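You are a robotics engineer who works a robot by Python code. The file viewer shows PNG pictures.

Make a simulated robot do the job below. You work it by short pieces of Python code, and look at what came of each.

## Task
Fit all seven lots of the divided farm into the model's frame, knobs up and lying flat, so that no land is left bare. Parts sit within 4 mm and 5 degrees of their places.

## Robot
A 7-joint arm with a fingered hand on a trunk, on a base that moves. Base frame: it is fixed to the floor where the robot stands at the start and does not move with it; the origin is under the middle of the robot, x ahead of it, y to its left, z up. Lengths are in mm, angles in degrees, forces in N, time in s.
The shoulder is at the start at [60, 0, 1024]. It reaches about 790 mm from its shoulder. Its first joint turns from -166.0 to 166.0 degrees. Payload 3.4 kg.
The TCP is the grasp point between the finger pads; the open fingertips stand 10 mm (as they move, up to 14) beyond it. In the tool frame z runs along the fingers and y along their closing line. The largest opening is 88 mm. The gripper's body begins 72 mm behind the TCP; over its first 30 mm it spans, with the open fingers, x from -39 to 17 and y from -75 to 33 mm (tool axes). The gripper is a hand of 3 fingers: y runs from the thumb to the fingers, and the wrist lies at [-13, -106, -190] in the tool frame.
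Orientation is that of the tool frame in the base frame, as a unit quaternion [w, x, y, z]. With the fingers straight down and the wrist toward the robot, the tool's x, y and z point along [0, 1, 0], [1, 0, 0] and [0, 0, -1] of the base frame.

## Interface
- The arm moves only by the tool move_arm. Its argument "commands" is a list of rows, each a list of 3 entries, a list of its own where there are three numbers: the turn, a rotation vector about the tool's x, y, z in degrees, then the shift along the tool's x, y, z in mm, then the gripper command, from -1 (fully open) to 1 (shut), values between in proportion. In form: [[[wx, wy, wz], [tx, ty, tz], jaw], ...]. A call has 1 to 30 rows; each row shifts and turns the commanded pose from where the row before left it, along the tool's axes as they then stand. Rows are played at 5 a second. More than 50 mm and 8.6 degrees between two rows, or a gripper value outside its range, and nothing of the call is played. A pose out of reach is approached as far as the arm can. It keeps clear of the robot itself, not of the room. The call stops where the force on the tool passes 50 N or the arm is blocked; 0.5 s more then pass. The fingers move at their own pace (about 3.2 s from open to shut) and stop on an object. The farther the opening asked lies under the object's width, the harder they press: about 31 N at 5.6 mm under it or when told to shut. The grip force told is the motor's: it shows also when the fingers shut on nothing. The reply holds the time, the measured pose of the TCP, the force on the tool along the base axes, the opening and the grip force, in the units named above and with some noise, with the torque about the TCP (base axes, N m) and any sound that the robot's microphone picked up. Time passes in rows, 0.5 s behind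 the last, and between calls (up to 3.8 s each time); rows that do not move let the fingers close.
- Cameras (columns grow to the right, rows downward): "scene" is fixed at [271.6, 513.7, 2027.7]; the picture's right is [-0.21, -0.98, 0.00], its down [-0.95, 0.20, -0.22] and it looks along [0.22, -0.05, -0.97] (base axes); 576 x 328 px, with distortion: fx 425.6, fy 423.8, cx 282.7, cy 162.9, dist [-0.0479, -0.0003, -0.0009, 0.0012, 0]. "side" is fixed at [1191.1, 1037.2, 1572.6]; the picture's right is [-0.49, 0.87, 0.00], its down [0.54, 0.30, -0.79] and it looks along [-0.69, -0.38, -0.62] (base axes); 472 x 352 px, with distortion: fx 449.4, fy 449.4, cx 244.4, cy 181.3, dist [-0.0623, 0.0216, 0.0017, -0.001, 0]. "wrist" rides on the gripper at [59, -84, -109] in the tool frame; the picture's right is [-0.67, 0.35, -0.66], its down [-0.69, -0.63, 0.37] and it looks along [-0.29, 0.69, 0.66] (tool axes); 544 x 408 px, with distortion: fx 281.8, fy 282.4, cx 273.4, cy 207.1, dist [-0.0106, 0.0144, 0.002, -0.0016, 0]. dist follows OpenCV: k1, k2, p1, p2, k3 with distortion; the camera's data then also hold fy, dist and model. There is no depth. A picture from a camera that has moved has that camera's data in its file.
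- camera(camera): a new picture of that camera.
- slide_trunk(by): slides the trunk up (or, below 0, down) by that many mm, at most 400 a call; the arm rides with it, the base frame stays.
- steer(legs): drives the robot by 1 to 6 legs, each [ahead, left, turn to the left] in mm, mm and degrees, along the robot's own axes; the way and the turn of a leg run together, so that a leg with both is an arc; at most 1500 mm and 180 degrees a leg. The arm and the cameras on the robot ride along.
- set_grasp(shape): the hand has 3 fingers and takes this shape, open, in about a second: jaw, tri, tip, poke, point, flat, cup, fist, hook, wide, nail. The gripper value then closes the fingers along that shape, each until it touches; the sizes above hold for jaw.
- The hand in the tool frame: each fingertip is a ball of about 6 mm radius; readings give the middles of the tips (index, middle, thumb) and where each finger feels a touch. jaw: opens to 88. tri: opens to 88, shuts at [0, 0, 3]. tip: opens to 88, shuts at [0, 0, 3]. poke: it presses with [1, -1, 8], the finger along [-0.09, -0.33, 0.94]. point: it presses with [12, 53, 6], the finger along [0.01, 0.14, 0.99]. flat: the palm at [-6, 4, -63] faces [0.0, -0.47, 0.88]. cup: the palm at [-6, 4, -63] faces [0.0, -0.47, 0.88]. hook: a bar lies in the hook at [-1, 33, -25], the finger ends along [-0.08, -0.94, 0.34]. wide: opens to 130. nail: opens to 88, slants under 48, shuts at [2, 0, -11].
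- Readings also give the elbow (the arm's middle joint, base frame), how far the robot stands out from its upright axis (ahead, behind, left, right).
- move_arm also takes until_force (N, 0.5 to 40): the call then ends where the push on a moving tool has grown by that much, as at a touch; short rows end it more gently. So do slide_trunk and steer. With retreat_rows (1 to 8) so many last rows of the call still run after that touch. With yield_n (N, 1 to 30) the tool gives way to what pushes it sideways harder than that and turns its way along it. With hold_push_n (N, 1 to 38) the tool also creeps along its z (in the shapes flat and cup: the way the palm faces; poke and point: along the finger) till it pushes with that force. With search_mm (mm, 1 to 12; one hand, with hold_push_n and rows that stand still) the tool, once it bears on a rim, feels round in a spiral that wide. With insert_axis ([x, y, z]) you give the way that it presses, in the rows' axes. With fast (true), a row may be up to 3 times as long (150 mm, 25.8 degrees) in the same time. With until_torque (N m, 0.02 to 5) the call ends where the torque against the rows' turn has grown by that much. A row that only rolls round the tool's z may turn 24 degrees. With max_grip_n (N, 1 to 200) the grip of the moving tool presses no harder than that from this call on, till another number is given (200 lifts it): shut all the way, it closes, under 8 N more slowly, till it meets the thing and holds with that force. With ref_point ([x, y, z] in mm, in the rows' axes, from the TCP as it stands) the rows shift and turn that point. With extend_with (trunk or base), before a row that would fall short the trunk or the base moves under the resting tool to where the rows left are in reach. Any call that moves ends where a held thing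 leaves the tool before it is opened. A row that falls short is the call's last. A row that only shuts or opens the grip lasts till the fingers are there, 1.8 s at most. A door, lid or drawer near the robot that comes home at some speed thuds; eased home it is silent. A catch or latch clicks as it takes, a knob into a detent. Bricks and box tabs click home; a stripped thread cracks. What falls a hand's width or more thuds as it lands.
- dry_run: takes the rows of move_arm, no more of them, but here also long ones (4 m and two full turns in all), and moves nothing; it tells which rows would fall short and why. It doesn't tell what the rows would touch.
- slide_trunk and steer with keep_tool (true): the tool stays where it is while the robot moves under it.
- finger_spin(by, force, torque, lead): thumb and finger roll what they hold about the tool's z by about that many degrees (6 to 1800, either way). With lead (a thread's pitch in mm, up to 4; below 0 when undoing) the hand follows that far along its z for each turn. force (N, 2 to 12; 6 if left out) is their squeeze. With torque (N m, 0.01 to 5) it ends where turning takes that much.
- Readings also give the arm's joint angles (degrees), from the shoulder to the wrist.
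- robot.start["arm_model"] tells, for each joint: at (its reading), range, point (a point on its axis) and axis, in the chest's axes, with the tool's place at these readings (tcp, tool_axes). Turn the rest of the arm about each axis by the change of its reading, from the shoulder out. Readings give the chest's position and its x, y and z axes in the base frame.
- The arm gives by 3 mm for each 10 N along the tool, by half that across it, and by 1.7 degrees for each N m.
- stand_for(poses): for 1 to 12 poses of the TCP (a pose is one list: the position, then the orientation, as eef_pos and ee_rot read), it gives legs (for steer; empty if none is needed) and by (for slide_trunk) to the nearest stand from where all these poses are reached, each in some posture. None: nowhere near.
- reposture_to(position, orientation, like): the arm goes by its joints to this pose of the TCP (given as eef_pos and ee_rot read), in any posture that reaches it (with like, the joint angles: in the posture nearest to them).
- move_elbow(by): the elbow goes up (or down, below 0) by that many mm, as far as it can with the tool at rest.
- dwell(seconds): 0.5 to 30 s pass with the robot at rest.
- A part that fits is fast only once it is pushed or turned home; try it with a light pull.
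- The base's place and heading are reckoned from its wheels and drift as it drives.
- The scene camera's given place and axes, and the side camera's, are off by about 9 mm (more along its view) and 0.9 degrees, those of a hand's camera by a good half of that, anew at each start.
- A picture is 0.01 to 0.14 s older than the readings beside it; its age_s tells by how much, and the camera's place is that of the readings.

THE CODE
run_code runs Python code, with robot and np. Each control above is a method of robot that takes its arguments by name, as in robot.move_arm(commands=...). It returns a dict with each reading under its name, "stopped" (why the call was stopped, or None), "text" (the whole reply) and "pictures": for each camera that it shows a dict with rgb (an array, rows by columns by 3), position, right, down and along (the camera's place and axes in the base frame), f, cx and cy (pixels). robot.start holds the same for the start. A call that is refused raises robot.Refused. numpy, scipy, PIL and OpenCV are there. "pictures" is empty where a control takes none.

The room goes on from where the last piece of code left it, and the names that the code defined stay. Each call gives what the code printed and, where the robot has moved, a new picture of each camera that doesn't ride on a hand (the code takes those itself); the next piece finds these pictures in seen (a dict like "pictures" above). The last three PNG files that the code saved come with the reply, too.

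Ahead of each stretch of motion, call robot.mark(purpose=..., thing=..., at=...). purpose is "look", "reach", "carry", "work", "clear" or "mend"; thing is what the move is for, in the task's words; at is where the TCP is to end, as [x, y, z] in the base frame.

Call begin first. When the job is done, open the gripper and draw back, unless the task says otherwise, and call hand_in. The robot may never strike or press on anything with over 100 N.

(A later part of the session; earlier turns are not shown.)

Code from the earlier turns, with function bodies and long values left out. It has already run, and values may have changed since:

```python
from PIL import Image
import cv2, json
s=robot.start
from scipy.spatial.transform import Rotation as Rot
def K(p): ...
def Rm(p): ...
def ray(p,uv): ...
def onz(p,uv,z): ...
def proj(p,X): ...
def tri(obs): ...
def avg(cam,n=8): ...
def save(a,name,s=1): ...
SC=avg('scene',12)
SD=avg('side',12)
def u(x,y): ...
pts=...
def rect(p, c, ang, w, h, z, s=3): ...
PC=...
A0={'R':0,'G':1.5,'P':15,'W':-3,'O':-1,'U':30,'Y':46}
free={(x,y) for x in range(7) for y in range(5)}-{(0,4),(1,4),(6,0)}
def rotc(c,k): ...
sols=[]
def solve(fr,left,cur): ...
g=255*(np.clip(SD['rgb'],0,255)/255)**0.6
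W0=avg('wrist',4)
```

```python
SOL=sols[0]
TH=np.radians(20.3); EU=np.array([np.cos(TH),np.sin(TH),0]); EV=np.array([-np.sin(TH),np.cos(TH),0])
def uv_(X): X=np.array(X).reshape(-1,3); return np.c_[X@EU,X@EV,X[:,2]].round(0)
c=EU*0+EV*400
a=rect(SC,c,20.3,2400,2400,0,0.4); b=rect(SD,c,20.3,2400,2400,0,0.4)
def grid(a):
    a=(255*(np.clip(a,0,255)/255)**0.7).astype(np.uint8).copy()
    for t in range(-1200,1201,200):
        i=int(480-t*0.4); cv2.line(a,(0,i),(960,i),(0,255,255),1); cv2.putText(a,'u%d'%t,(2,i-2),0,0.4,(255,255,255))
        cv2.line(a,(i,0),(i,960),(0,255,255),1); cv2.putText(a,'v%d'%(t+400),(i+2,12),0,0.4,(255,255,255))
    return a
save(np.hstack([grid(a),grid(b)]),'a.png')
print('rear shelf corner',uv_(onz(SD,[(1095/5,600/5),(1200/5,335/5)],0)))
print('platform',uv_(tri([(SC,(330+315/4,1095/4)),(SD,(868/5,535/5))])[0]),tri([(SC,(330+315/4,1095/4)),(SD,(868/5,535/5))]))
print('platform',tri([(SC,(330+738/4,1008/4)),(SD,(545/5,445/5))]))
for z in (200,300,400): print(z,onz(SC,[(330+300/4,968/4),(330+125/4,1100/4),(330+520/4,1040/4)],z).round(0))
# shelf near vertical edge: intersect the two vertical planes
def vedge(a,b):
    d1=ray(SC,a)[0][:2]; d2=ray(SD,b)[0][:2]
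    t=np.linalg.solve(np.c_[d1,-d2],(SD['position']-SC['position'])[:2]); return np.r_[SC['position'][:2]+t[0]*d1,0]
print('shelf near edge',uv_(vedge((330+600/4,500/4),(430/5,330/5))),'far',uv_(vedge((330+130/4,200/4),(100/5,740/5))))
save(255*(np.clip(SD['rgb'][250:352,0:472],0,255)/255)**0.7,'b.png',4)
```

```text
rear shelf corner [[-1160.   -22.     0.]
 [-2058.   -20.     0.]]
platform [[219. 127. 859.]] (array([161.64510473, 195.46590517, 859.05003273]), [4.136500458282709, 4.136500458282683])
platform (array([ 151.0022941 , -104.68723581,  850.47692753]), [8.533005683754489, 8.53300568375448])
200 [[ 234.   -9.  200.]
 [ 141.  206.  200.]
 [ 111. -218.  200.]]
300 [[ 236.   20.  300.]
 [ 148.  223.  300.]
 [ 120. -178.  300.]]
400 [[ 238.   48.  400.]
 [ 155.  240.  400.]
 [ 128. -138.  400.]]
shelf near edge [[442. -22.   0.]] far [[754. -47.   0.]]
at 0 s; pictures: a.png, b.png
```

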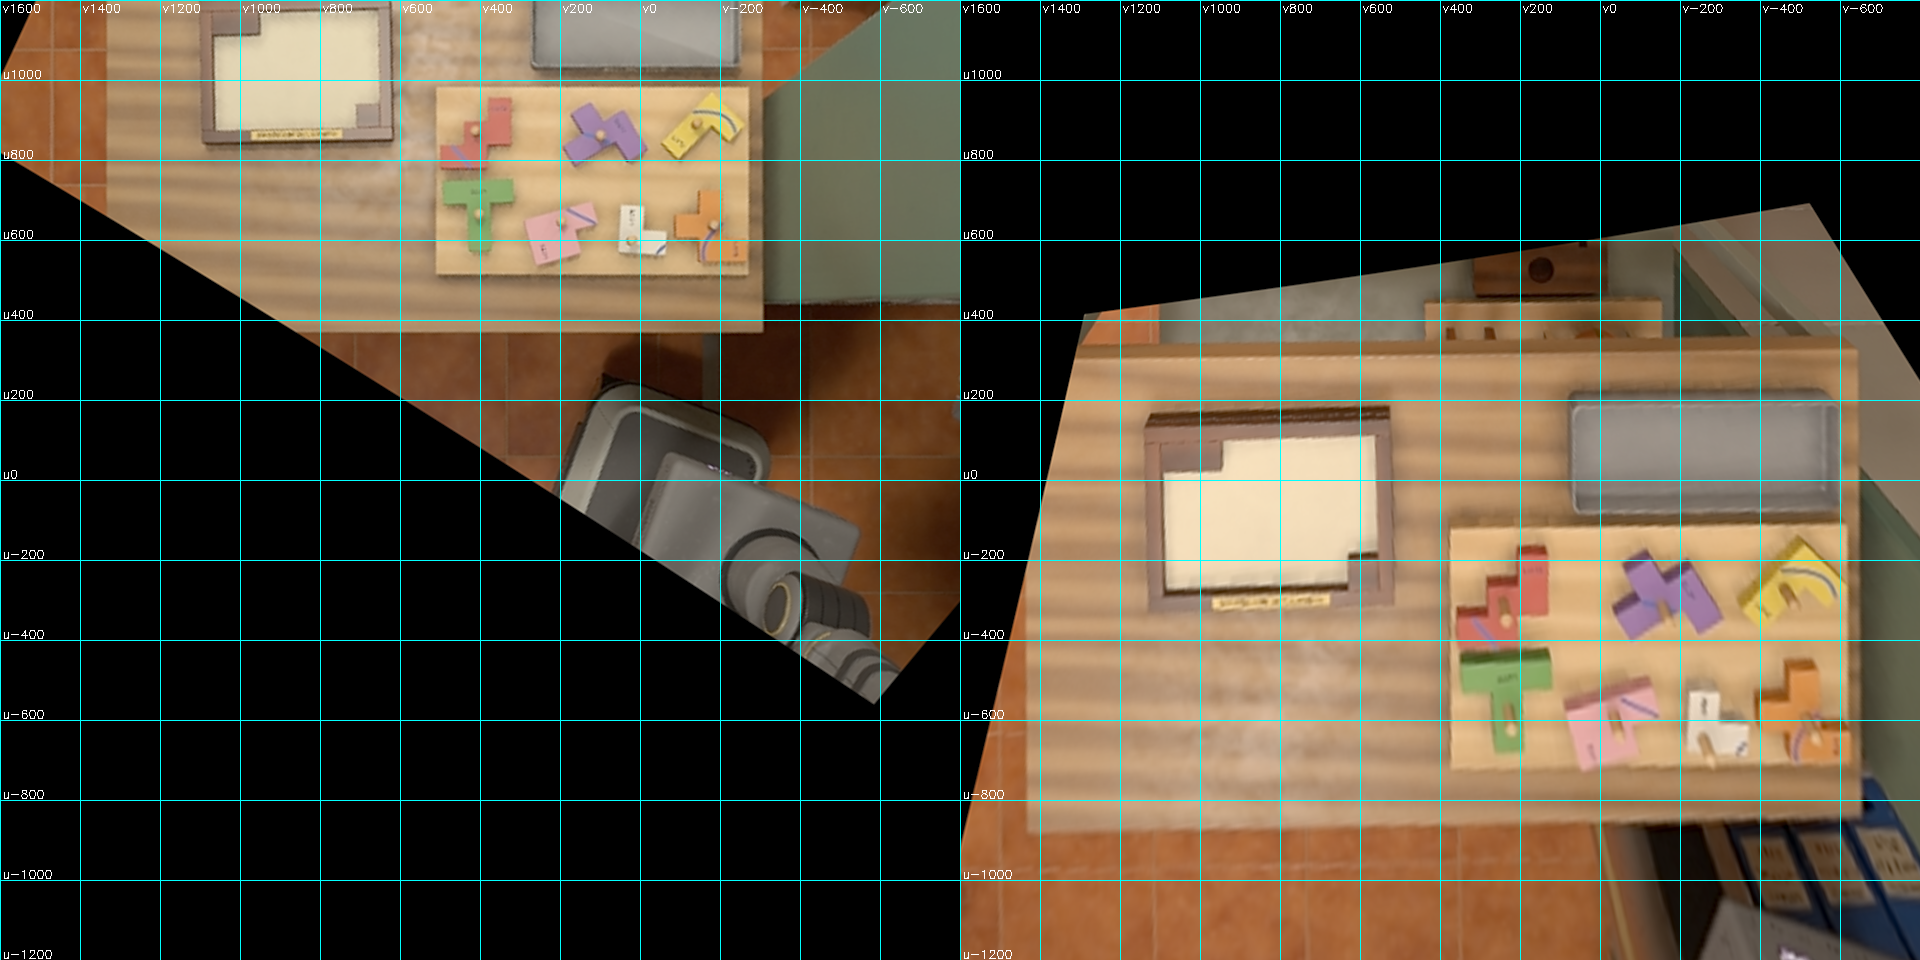

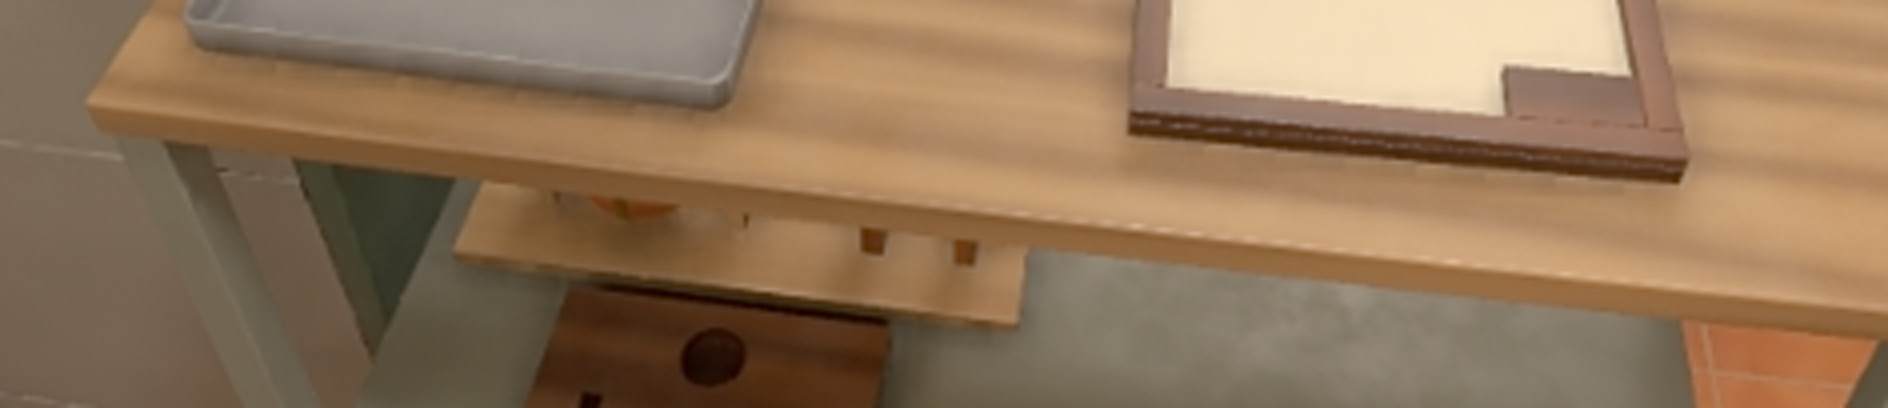

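```python
def q2R(q): return Rot.from_quat([q[1],q[2],q[3],q[0]]).as_matrix()
def R2q(R): q=Rot.from_matrix(R).as_quat(); return [q[3],q[0],q[1],q[2]]
def Rh(h):
    a=np.radians(h); y=np.array([np.cos(a),np.sin(a),0]); z=np.array([0,0,-1.]); return np.c_[np.cross(y,z),y,z]
def head(R): return np.degrees(np.arctan2(R[1,1],R[0,1]))
def show(r):
    print({k:r.get(k) for k in('stopped','time','eef_pos','contact_force','moment','width','gripper_force','fingertips','joint angles','robot x, y, heading','chest position')},'head %.2f'%head(q2R(r['ee_rot'])),'zaxis',q2R(r['ee_rot'])[:,2].round(4))
def jaw(w): return float(np.clip(1-2*w/88,-1,1))
robot.mark(purpose='reach',thing='white lot',at=[320,-50,1056])
rows=[[[0,0,0],[0,-d,0],j] for d,j in zip([12,28,38,35,20],[-1,-1,jaw(44),jaw(44),jaw(44)])]
print(robot.dry_run(commands=rows)['text'])
r=robot.move_arm(commands=rows); print(r['text']); print(list(r['pictures']))
if r['stopped'] is None and r['eef_pos'][0]<326:
    d=(EU*60+EV*280)[:2]; t=TH/2
    b=np.array([[np.cos(t),np.sin(t)],[-np.sin(t),np.cos(t)]])@d*t/np.sin(t)
    robot.mark(purpose='reach',thing='white lot',at=list((EU*380+EV*230+[0,0,1056]).round(0)))
    r=robot.steer(legs=[[float(b[0]),float(b[1]),20.3]]); print(r['text'])
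w=avg('wrist',6); save(w['rgb'],'a.png',2)
print(robot.camera(camera='wrist').keys())
```

```text
every row is in reach
fingertips at the last pose, as now bent (base frame): [[371.0, -44.0, 1054.0], [372.0, -58.0, 1053.0], [272.0, -49.0, 1055.0]]
time: 3.6
eef_pos: [321.9, -47.8, 1057.2]
ee_rot: [0.002, 0.707, 0.707, 0.0]
contact_force: [-0.3, 1.2, -0.3]
moment: [0.0, -0.01, -0.01]
width: 42.9
gripper_force: 0.1
shape: jaw
fingertips: [[4.9, 28.9, 4.3], [-8.3, 27.4, 2.5], [-0.2, -27.3, 3.3]]
joint angles: [-45.2, -58.4, -34.4, 136.4, -43.9, 62.0, 25.0]
elbow: [-71.1, -162.6, 1183.9]
joints allow a turn about the tool's z of: [0.0, -150.0]
trunk travel left (down, up): [-497.0, 93.0]
robot x, y, heading: [-1.3, 1.5, -0.0]
stands out: [378.0, 245.0, 271.0, 236.0]
chest position: [-1.2, -0.4, 1023.0]
chest axes: [[1.0, 0.0, 0.0009], [0.0, 1.0, -0.0002], [-0.0009, 0.0002, 1.0]]
[]
time: 6.1
eef_pos: [276.7, 356.6, 1058.2]
ee_rot: [0.001, 0.57, 0.821, 0.0]
contact_force: [0.1, -0.1, -0.5]
moment: [0.0, 0.0, 0.0]
width: 43.9
gripper_force: 0.0
shape: jaw
fingertips: [[4.9, 28.9, 4.3], [-8.3, 27.4, 2.5], [-0.2, -27.3, 3.3]]
joint angles: [-45.2, -58.4, -34.4, 136.4, -43.9, 62.0, 25.0]
elbow: [-53.4, 115.3, 1187.0]
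trunk travel left (down, up): [-497.0, 93.0]
robot x, y, heading: [-42.5, 292.6, 20.6]
stands out: [378.0, 264.0, 279.0, 275.0]
chest position: [-43.5, 291.0, 1023.4]
chest axes: [[0.9375, 0.3481, 0.0009], [-0.3481, 0.9375, -0.0002], [-0.0009, -0.0001, 1.0]]
dict_keys(['stopped', 'text', 'taken', 'pictures'])
at 6 s; pictures: scene, side, a.png
```

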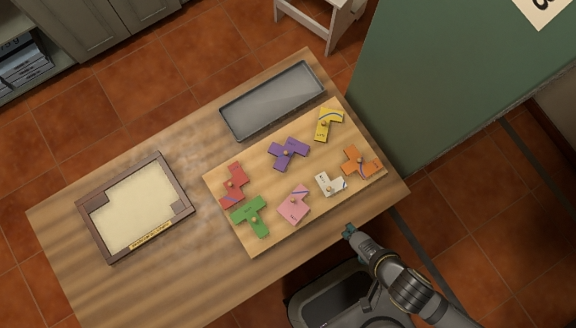

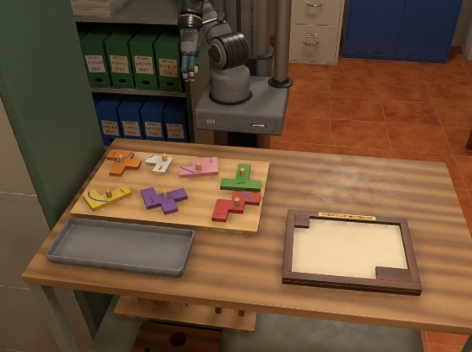

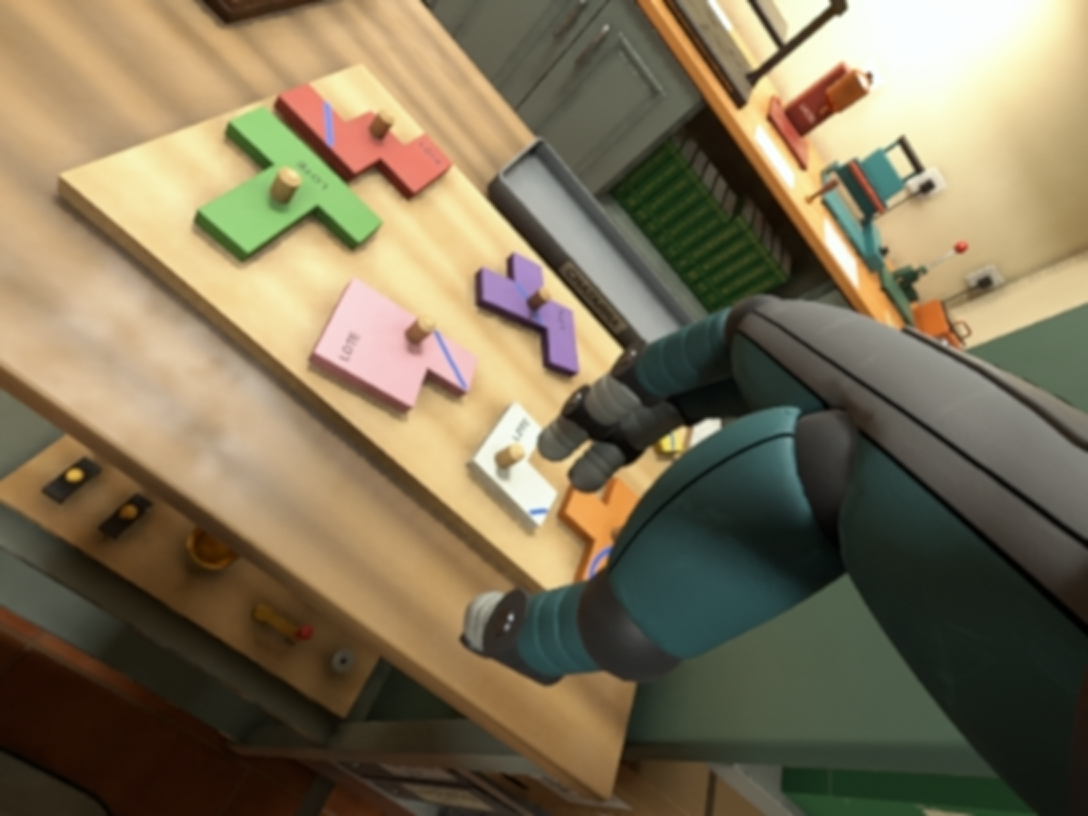

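```python
from scipy.optimize import least_squares
from scipy.ndimage import map_coordinates, gaussian_filter1d
for rr,pp in((s,W0),(r,w)):
    Rt=q2R(rr['ee_rot']); print(Rt.T@(pp['position']-rr['eef_pos']),(Rm(pp)@Rt).round(4))
for i in range(3):
    p=robot.camera(camera='wrist')['pictures']['wrist']; print(p['position'],p['along'],p['age_s'])
print(r.keys())
R1=r; W1=w
save(w['rgb'][20:300,20:340],'a.png',5)
```

```text
[  61.64469245  -83.04469245 -109.90487227] [[-0.6705  0.3499 -0.6542]
 [-0.6849 -0.6308  0.3647]
 [-0.2852  0.6926  0.6627]]
[  61.30369851  -82.28661164 -107.59488879] [[-0.67    0.3486 -0.6554]
 [-0.6851 -0.6304  0.3651]
 [-0.2859  0.6936  0.6613]]
[ 178.   385.4 1165.6] [ 0.7509 -0.0262 -0.66  ] 0.044
[ 178.   385.4 1165.6] [ 0.7509 -0.0262 -0.66  ] 0.044
[ 178.   385.4 1165.6] [ 0.7509 -0.0262 -0.66  ] 0.044
dict_keys(['stopped', 'text', 'time', 'eef_pos', 'ee_rot', 'contact_force', 'moment', 'width', 'gripper_force', 'shape', 'fingertips', 'joint angles', 'elbow', 'trunk travel left (down, up)', 'robot x, y, heading', 'stands out', 'chest position', 'chest axes', 'pictures'])
at 6 s; pictures: a.png
```

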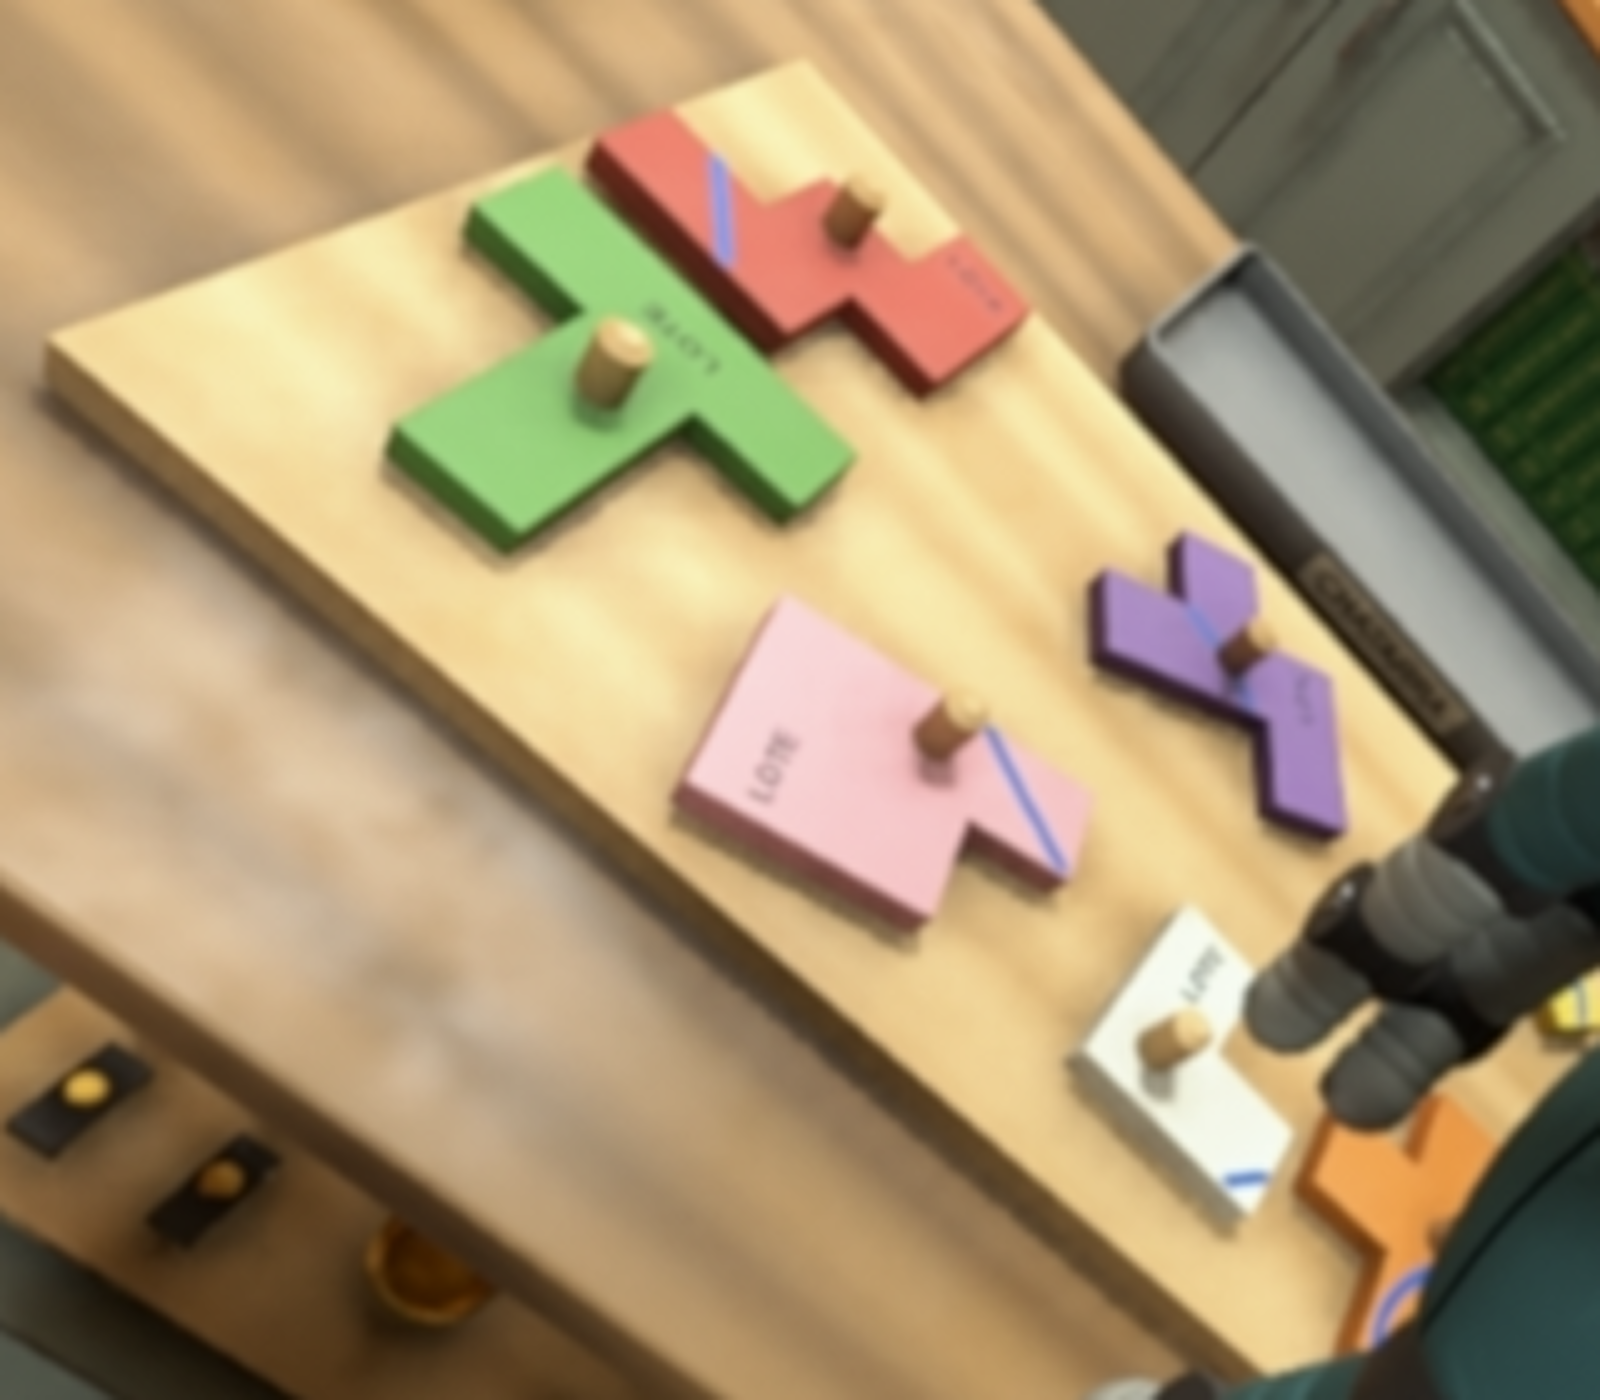

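```python
def outline(cells):
    E={}
    cs=set(cells)
    for x,y in cs:
        if (x,y-1) not in cs: E[(x-.5,y-.5)]=(x+.5,y-.5)
        if (x+1,y) not in cs: E[(x+.5,y-.5)]=(x+.5,y+.5)
        if (x,y+1) not in cs: E[(x+.5,y+.5)]=(x-.5,y+.5)
        if (x-1,y) not in cs: E[(x-.5,y+.5)]=(x-.5,y-.5)
    p0=min(E); P=[p0]
    while E[P[-1]]!=p0: P.append(E[P[-1]])
    P=np.array(P); a=P-np.roll(P,1,0); b=np.roll(P,-1,0)-P
    k=np.abs(a-b).sum(1)>0
    nin=np.c_[-a[:,1],a[:,0]]+np.c_[-b[:,1],b[:,0]]
    return P[k],nin[k]      # CCW vertices (cells), inward offset directions
OUT={n:outline(c) for n,c in PC.items()}; OUT['F']=outline([(x-3,y-2) for x,y in free])
def c5(x,y): return ((x+.5)/5-.5+20,(y+.5)/5-.5+20)
for z in(850,860,870):
    X=onz(W1,[c5(50,340),c5(805,60)],z-10); print(z,'board',X.round(1),np.linalg.norm(X[0]-X[1]))
    X=onz(W1,[c5(1083,1048),c5(1190,905),c5(1250,1212),c5(395,428),c5(518,535),c5(560,165),c5(857,455)],z); print(X.round(1),np.linalg.norm(X[5]-X[6]),np.linalg.norm(X[0]-X[5]))
print(onz(SC,[u(757,775),u(607,528)],850), onz(SC,[(190+955/7-.43,85+788/7-.43),(190+275/7-.43,85+905/7-.43)],860))
def path_rows(P0,R0,wps,n,j,ease=True,jf=None):
    # wps: list of (pos,heading deg unwrapped); smooth path through linear segments
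    h0=head(R0)
    P=np.array([np.r_[P0,h0]]+[np.r_[p,h] for p,h in wps])
    P[0,3]+=360*np.round((P[1,3]-P[0,3])/360)
    L=np.r_[0,np.cumsum(np.maximum(np.linalg.norm(np.diff(P[:,:3],axis=0),axis=1)/50,np.abs(np.diff(P[:,3]))/8.6)+1e-9)]
    if n is None: n=int(np.ceil(L[-1]/0.93+(1.3 if ease else 0)))
    v=np.ones(n)
    if ease and n>=4: v[0]=v[-1]=0.5; v[1]=v[-2]=0.85
    t=np.cumsum(v)/v.sum()*L[-1]
    Q=np.c_[[np.interp(t,L,P[:,i]) for i in range(4)]].T
    rows=[];p=np.array(P0,float);R=R0
    for i,q in enumerate(Q):
        Rn=Rh(q[3]); rows.append([list(map(float,np.degrees(Rot.from_matrix(R.T@Rn).as_rotvec()))),list(map(float,R.T@(q[:3]-p))),j if jf is None else jf(i,n)]); p=q[:3];R=Rn
    return rows
HE=[(s,W0),(R1,W1)]
def handeye():
    t=np.mean([q2R(a['ee_rot']).T@(b['position']-a['eef_pos']) for a,b in HE],0)
    R=Rot.from_matrix([q2R(a['ee_rot']).T@Rm(b).T for a,b in HE]).mean().as_matrix()
    return t,R
def toolpose(p):
    t,R=handeye(); Rt=Rot.from_matrix(Rm(p).T@R.T).as_matrix(); return p['position']-Rt@t,Rt
P0,R0=toolpose(W1)
rows=path_rows(P0,R0,[((427,358,925),100)],None,jaw(44)); print(len(rows)); print(robot.dry_run(commands=rows)['text'])
print((np.array(R1['fingertips'])@Rh(100).T+[427,358,925]).round(0))
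```

```text
850 board [[305.  620.7 840. ]
 [572.2 726.1 840. ]] 287.2279493794113
[[442.5 374.4 850. ]
 [511.6 395.5 850. ]
 [466.1 305.6 850. ]
 [357.1 587.7 850. ]
 [370.6 556.1 850. ]
 [442.3 665.7 850. ]
 [484.9 566.5 850. ]] 107.97499678448857 291.2999052459368
860 board [[301.1 613.5 850. ]
 [560.1 715.7 850. ]] 278.4064521625987
[[434.1 374.8 860. ]
 [501.  395.2 860. ]
 [457.  308.1 860. ]
 [351.4 581.3 860. ]
 [364.5 550.7 860. ]
 [433.9 656.8 860. ]
 [475.2 560.8 860. ]] 104.553735796387 282.06987022546997
870 board [[297.2 606.3 860. ]
 [548.  705.2 860. ]] 269.5849549457865
[[425.7 375.1 870. ]
 [490.4 394.8 870. ]
 [447.9 310.7 870. ]
 [345.8 574.9 870. ]
 [358.4 545.3 870. ]
 [425.5 647.9 870. ]
 [465.5 555.  870. ]] 101.13247480828531 272.83983520500294
[[292.45480441 594.29717477 850.        ]
 [545.69138618 688.71041091 850.        ]] [[412.35301501 361.47109825 860.        ]
 [422.26240495 632.82183183 860.        ]]
12
every row is in reach
fingertips at the last pose, as now bent (base frame): [[417.0, 386.0, 921.0], [430.0, 388.0, 922.0], [431.0, 332.0, 922.0]]
[[417. 386. 921.]
 [430. 386. 922.]
 [432. 331. 922.]]
at 6 s; pictures: scene, side
```

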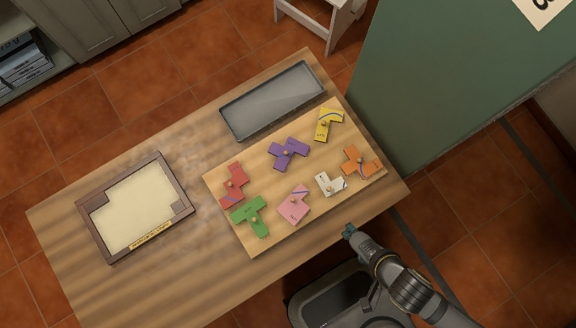

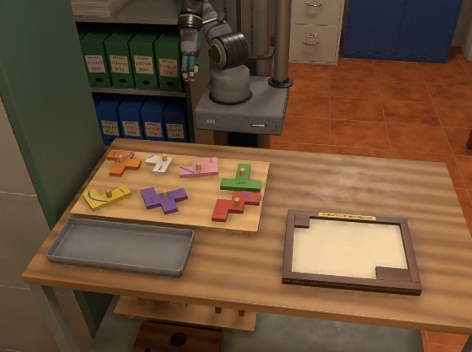

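```python
VIEWS=[dict(p=W1,r=R1,stand=1,name='v0')]
STAND=1
def snap(r,name,n=6):
    p=avg('wrist',n); HE.append((r,p)); v=dict(p=p,r=r,stand=STAND,name=name); VIEWS.append(v)
    P,R=toolpose(p); print(name,'tool',P.round(2),'head %.2f'%head(R),R[:,2].round(4),'cmd',CMD[0].round(2),'%.2f'%head(CMD[1])); return v
CMD=[P0.copy(),R0.copy()]
def go(wps,j,n=None,ease=True,jf=None,**kw):
    rows=path_rows(CMD[0],CMD[1],wps,n,j,ease,jf)
    r=robot.move_arm(commands=rows,**kw)
    CMD[0]=np.array(wps[-1][0],float); CMD[1]=Rh(wps[-1][1])
    show(r)
    if r['stopped'] or 'short' in r['text'] or 'sound' in r['text']: print(r['text'])
    return r
robot.mark(purpose='reach',thing='white lot',at=[441,365,930])
r=go([((380,362,985),62)],jaw(44)); print(r['elbow']); v1=snap(r,'v1'); save(v1['p']['rgb'],'a.png',2)
if not r['stopped']:
    r=go([((441,365,930),100)],jaw(44)); print(r['elbow']); v2=snap(r,'v2'); save(v2['p']['rgb'],'b.png',2)
```

```text
{'stopped': None, 'time': 8.1, 'eef_pos': [380.0, 362.5, 985.4], 'contact_force': [0.4, -0.7, -0.1], 'moment': [0.02, -0.01, 0.0], 'width': 43.7, 'gripper_force': 0.1, 'fingertips': [[4.9, 28.9, 4.3], [-8.3, 27.4, 2.5], [0.2, -28.6, 2.8]], 'joint angles': [-80.0, -66.5, -73.1, 115.5, -46.9, 59.9, -24.9], 'robot x, y, heading': [-42.5, 292.5, 20.6], 'chest position': [-43.0, 290.8, 1023.8]} head 61.76 zaxis [-0.0024 -0.0015 -1.    ]
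[91.2, 88.9, 1139.0]
v1 tool [382.52 361.69 985.33] head 61.78 [-1.2e-03 -4.0e-04 -1.0e+00] cmd [380. 362. 985.] 62.00
{'stopped': None, 'time': 10.1, 'eef_pos': [440.9, 365.5, 929.9], 'contact_force': [0.4, 0.4, 0.5], 'moment': [0.01, -0.02, -0.06], 'width': 43.7, 'gripper_force': 0.1, 'fingertips': [[4.9, 28.9, 4.3], [-8.3, 27.4, 2.5], [0.2, -28.6, 2.8]], 'joint angles': [-106.1, -69.5, -93.1, 84.2, -33.6, 77.3, -74.4], 'robot x, y, heading': [-42.5, 292.5, 20.6], 'chest position': [-42.5, 290.8, 1022.8]} head 99.87 zaxis [ 0.0016  0.0042 -1.    ]
[189.1, 136.1, 1111.2]
v2 tool [442.03 366.97 930.32] head 100.04 [ 0.0018  0.0044 -1.    ] cmd [441. 365. 930.] 100.00
at 10 s; pictures: scene, side, a.png, b.png
```

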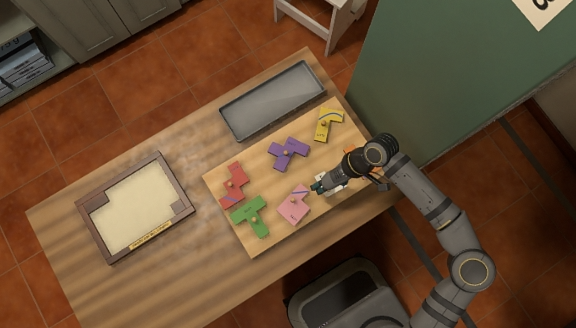

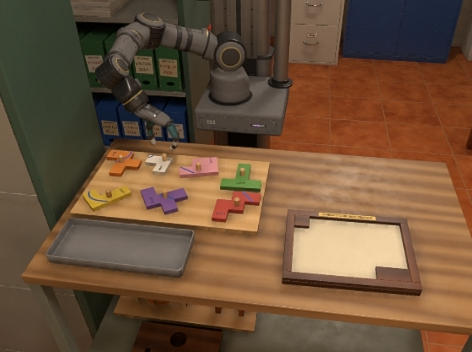

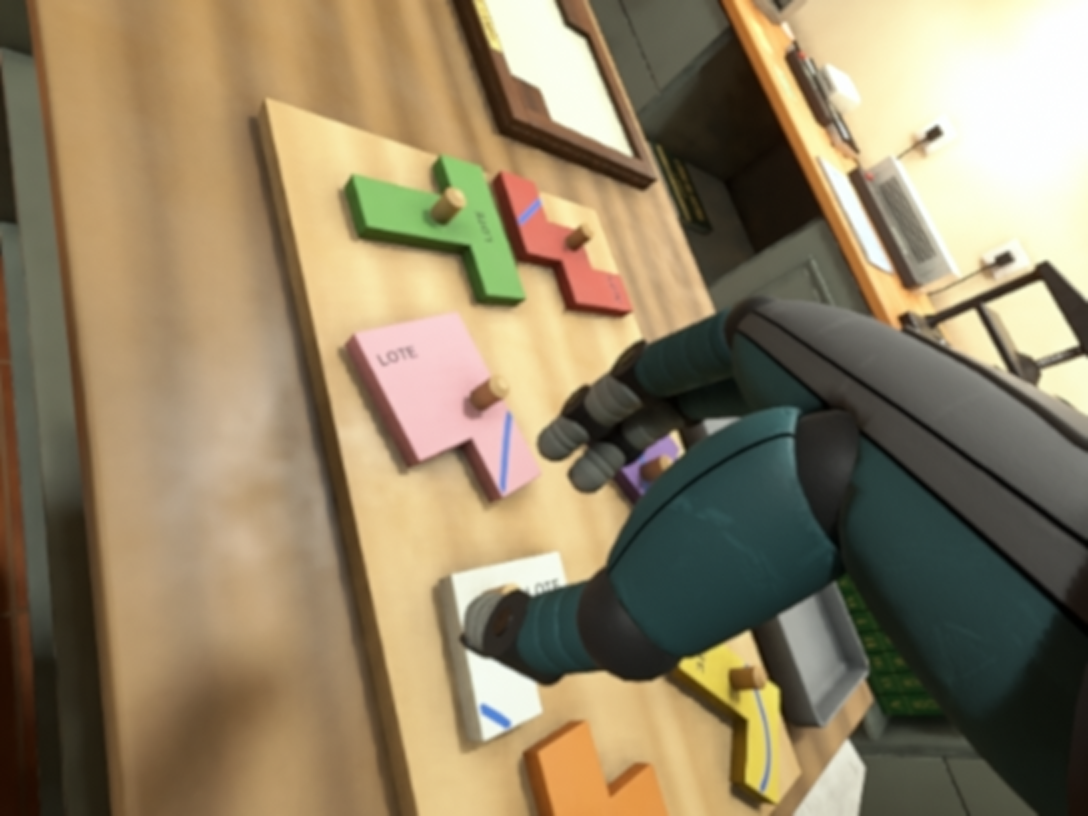

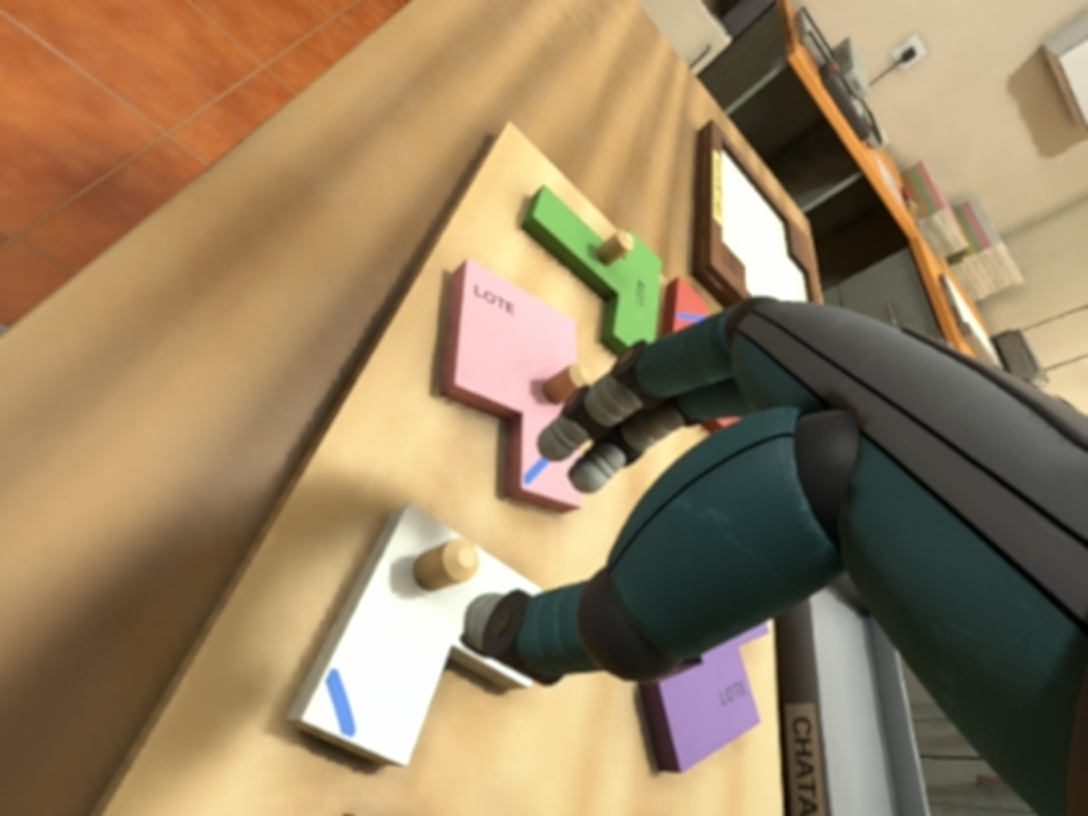

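```python
for a,b in HE:
    Rt=q2R(a['ee_rot']); print((Rt.T@(b['position']-a['eef_pos'])).round(2),np.degrees(Rot.from_matrix(Rt.T@Rm(b).T@handeye()[1].T).as_rotvec()).round(2))
def c2(x,y): return ((x+.5)/2-.5,(y+.5)/2-.5)
def c7(x,y): return (190+(x+.5)/7-.5,85+(y+.5)/7-.5)
# manual corner correspondences: (view, piece, cell-corner, pixel)
M=[(0,'W',(-.5,-.5),c5(1083,1048)),(0,'W',(-.5,1.5),c5(1190,905)),(0,'W',(1.5,-.5),c5(1250,1212)),(0,'W',(1.5,.5),c5(1293,1135)),
(0,'G',(-.5,-1.5),c5(395,428)),(0,'G',(.5,-1.5),c5(518,535)),(0,'G',(-1.5,1.5),c5(560,165)),(0,'G',(1.5,1.5),c5(857,455)),
(0,'P',(-1.5,.5),c5(785,595)),(0,'P',(-1.5,-1.5),c5(680,780)),(0,'P',(.5,-1.5),c5(930,918)),(0,'P',(1.5,.5),c5(1097,795)),
(0,'R',(-1.5,-.5),c5(670,105)),(0,'R',(1.5,1.5),c5(1030,305)),(0,'R',(.5,-1.5),c5(790,335)),
(0,'U',(-1.5,.5),c5(1108,570)),(0,'U',(1.5,-1.5),c5(1348,833)),(0,'U',(-.5,1.5),c5(1187,532)),
(1,'W',(-.5,-.5),c2(450,575)),(1,'W',(-.5,1.5),c2(559,552)),(1,'W',(1.5,-.5),c2(481,743)),
(1,'G',(-.5,-1.5),c2(353,174)),(1,'G',(-1.5,1.5),c2(481,167)),(1,'G',(1.5,1.5),c2(525,298)),
(1,'P',(-1.5,.5),c2(458,313)),(1,'P',(-1.5,-1.5),c2(357,333)),(1,'P',(.5,-1.5),c2(420,461)),(1,'P',(1.5,.5),c2(540,473)),
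(1,'R',(1.5,1.5),c2(633,311)),(1,'R',(-1.5,-1.5),c2(501,171)),
(1,'O',(-1.5,.5),c2(583,720)),(1,'O',(-1.5,-.5),c2(536,748)),(1,'O',(-.5,1.5),c2(653,765)),
(1,'Y',(1.5,.5),c2(780,688)),(1,'Y',(1.5,-1.5),c2(780,802)),
(2,'W',(-.5,-.5),c2(410,505)),(2,'W',(1.5,-.5),c2(301,719)),(2,'W',(1.5,.5),c2(406,765)),
(2,'P',(-1.5,-1.5),c2(468,260)),(2,'P',(.5,-1.5),c2(455,385)),(2,'P',(1.5,-.5),c2(521,488)),
(2,'G',(-.5,-1.5),c2(545,185)),(2,'G',(1.5,.5),c2(614,337)),(2,'U',(1.5,-1.5),c2(760,721)),(2,'U',(.5,-1.5),c2(680,771))]
NM='RGPWOUY'
def Rz(a): a=np.radians(a); return np.array([[np.cos(a),-np.sin(a),0],[np.sin(a),np.cos(a),0],[0,0,1]])
def rv(v): return Rot.from_rotvec(np.radians(v)).as_matrix()
def corr(p,d):
    q=dict(p); R=Rot.from_matrix(Rm(p).T).as_matrix(); q['position']=p['position']+R@d[:3]; R=R@rv(d[3:6]); q['right'],q['down'],q['along']=R.T; return q
K0={'Y':(614.4,327.4),'U':(551.9,451.2),'O':(487.8,256.7),'W':(427,357.6),'P':(417.9,461.2),'G':(386.9,574.8),'R':(495.8,621.1)}
x0=np.r_[np.zeros(6),867,34,np.array([[K0[n][0]+10,K0[n][1]+8,A0[n]+20.5-90] for n in NM]).ravel()]
def f(x):
    res=[]
    for vi,n,c,px in M:
        i=NM.index(n); q=x[8+3*i:11+3*i]; V,N=OUT[n]; k=np.argmin(np.abs(V-c).sum(1))
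        X=Rz(q[2])@np.r_[V[k]*x[7]+N[k]*0.6,0]+[q[0],q[1],x[6]]
        res+=list((proj(corr(VIEWS[vi]['p'],x[:6]),X)[0]-px)/0.7)
    return np.r_[res,x[:3]/4,x[3:6]/0.4]
o=least_squares(f,x0); print(o.x[:8].round(2)); print(o.x[8:].reshape(-1,3).round(1)); print(np.std(o.fun)*0.7, np.abs(o.fun).max()*.7); XM=o.x
```

```text
[  61.64  -83.04 -109.9 ] [0.1  0.05 0.05]
[  61.3   -82.29 -107.59] [-0.   -0.01  0.07]
[  57.63  -82.21 -108.42] [-0.08 -0.03  0.04]
[  58.08  -81.09 -109.15] [-0.01 -0.01 -0.16]
[-8.0500e+00 -4.4200e+00 -4.9500e+00 -9.4000e-01  6.1000e-01  6.6000e-01
  8.7075e+02  3.4110e+01]
[[506.5 628.4 -69. ]
 [396.6 581.7 -67.6]
 [429.4 467.7 -54.4]
 [439.2 362.2 -73.4]
 [500.1 260.7 -71.6]
 [565.2 464.2  -4.4]
 [637.9 330.7 -21.8]]
4.860339659534948 28.193869949611322
at 10 s; pictures: none, as the robot has not moved
```

```python
np.set_printoptions(suppress=True,linewidth=160)
o=least_squares(f,x0,loss='soft_l1'); o=least_squares(f,o.x,loss='cauchy',f_scale=2); print(o.x[:8].round(2)); print(o.x[8:].reshape(-1,3).round(1)); XM=o.x
for m,e in zip(M,o.fun[:-6].reshape(-1,2)*.7):
    if np.abs(e).max()>1.5: print(m[:3],e.round(1))
def overlay(p,polys,s=2,crop=None):
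    a=cv2.resize(np.clip(p['rgb'],0,255).astype(np.uint8),None,fx=s,fy=s,interpolation=cv2.INTER_CUBIC)
    for X in polys:
        if (((X-p['position'])@p['along'])<20).any(): continue
        X=np.vstack([np.linspace(a_,b_,5) for a_,b_ in zip(X,np.roll(X,-1,0))])
        uv=(proj(p,X)+.5)*s-.5
        if np.abs(uv).max()>1e5: continue
        cv2.polylines(a,[np.round(uv*16).astype(np.int32)],True,(0,255,255),1,cv2.LINE_AA,4)
    if crop: a=a[crop[1]*s:crop[3]*s,crop[0]*s:crop[2]*s]
    return a
polys=[np.c_[OUT[n][0]*XM[7]+OUT[n][1]*.6,np.zeros(len(OUT[n][0]))]@Rz(q[2]).T+[q[0],q[1],XM[6]] for n,q in zip(NM,XM[8:].reshape(-1,3))]
for v,nm in zip(VIEWS,'abc'): save(overlay(corr(v['p'],XM[:6]),polys),nm+'.png')
```

```text
[ -1.79  -2.81  -0.09  -0.3    0.37   1.31 878.16  33.56]
[[509.  626.5 -69.1]
 [399.9 579.5 -67.7]
 [431.5 467.1 -54.7]
 [440.  365.5 -73.8]
 [497.5 266.1 -71.5]
 [570.1 459.1 -33.4]
 [627.2 337.2 -24. ]]
(0, 'U', (-1.5, 0.5)) [1.7 0.1]
(0, 'U', (1.5, -1.5)) [ 3.4 -3.3]
(0, 'U', (-0.5, 1.5)) [-0.2 -1.5]
(1, 'W', (1.5, -0.5)) [ 0.5 -2.3]
(1, 'P', (-1.5, -1.5)) [-1.6 -0.1]
(2, 'U', (1.5, -1.5)) [-27.1  36.3]
(2, 'U', (0.5, -1.5)) [ -0.7 -32.7]
at 10 s; pictures: a.png, b.png, c.png
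```

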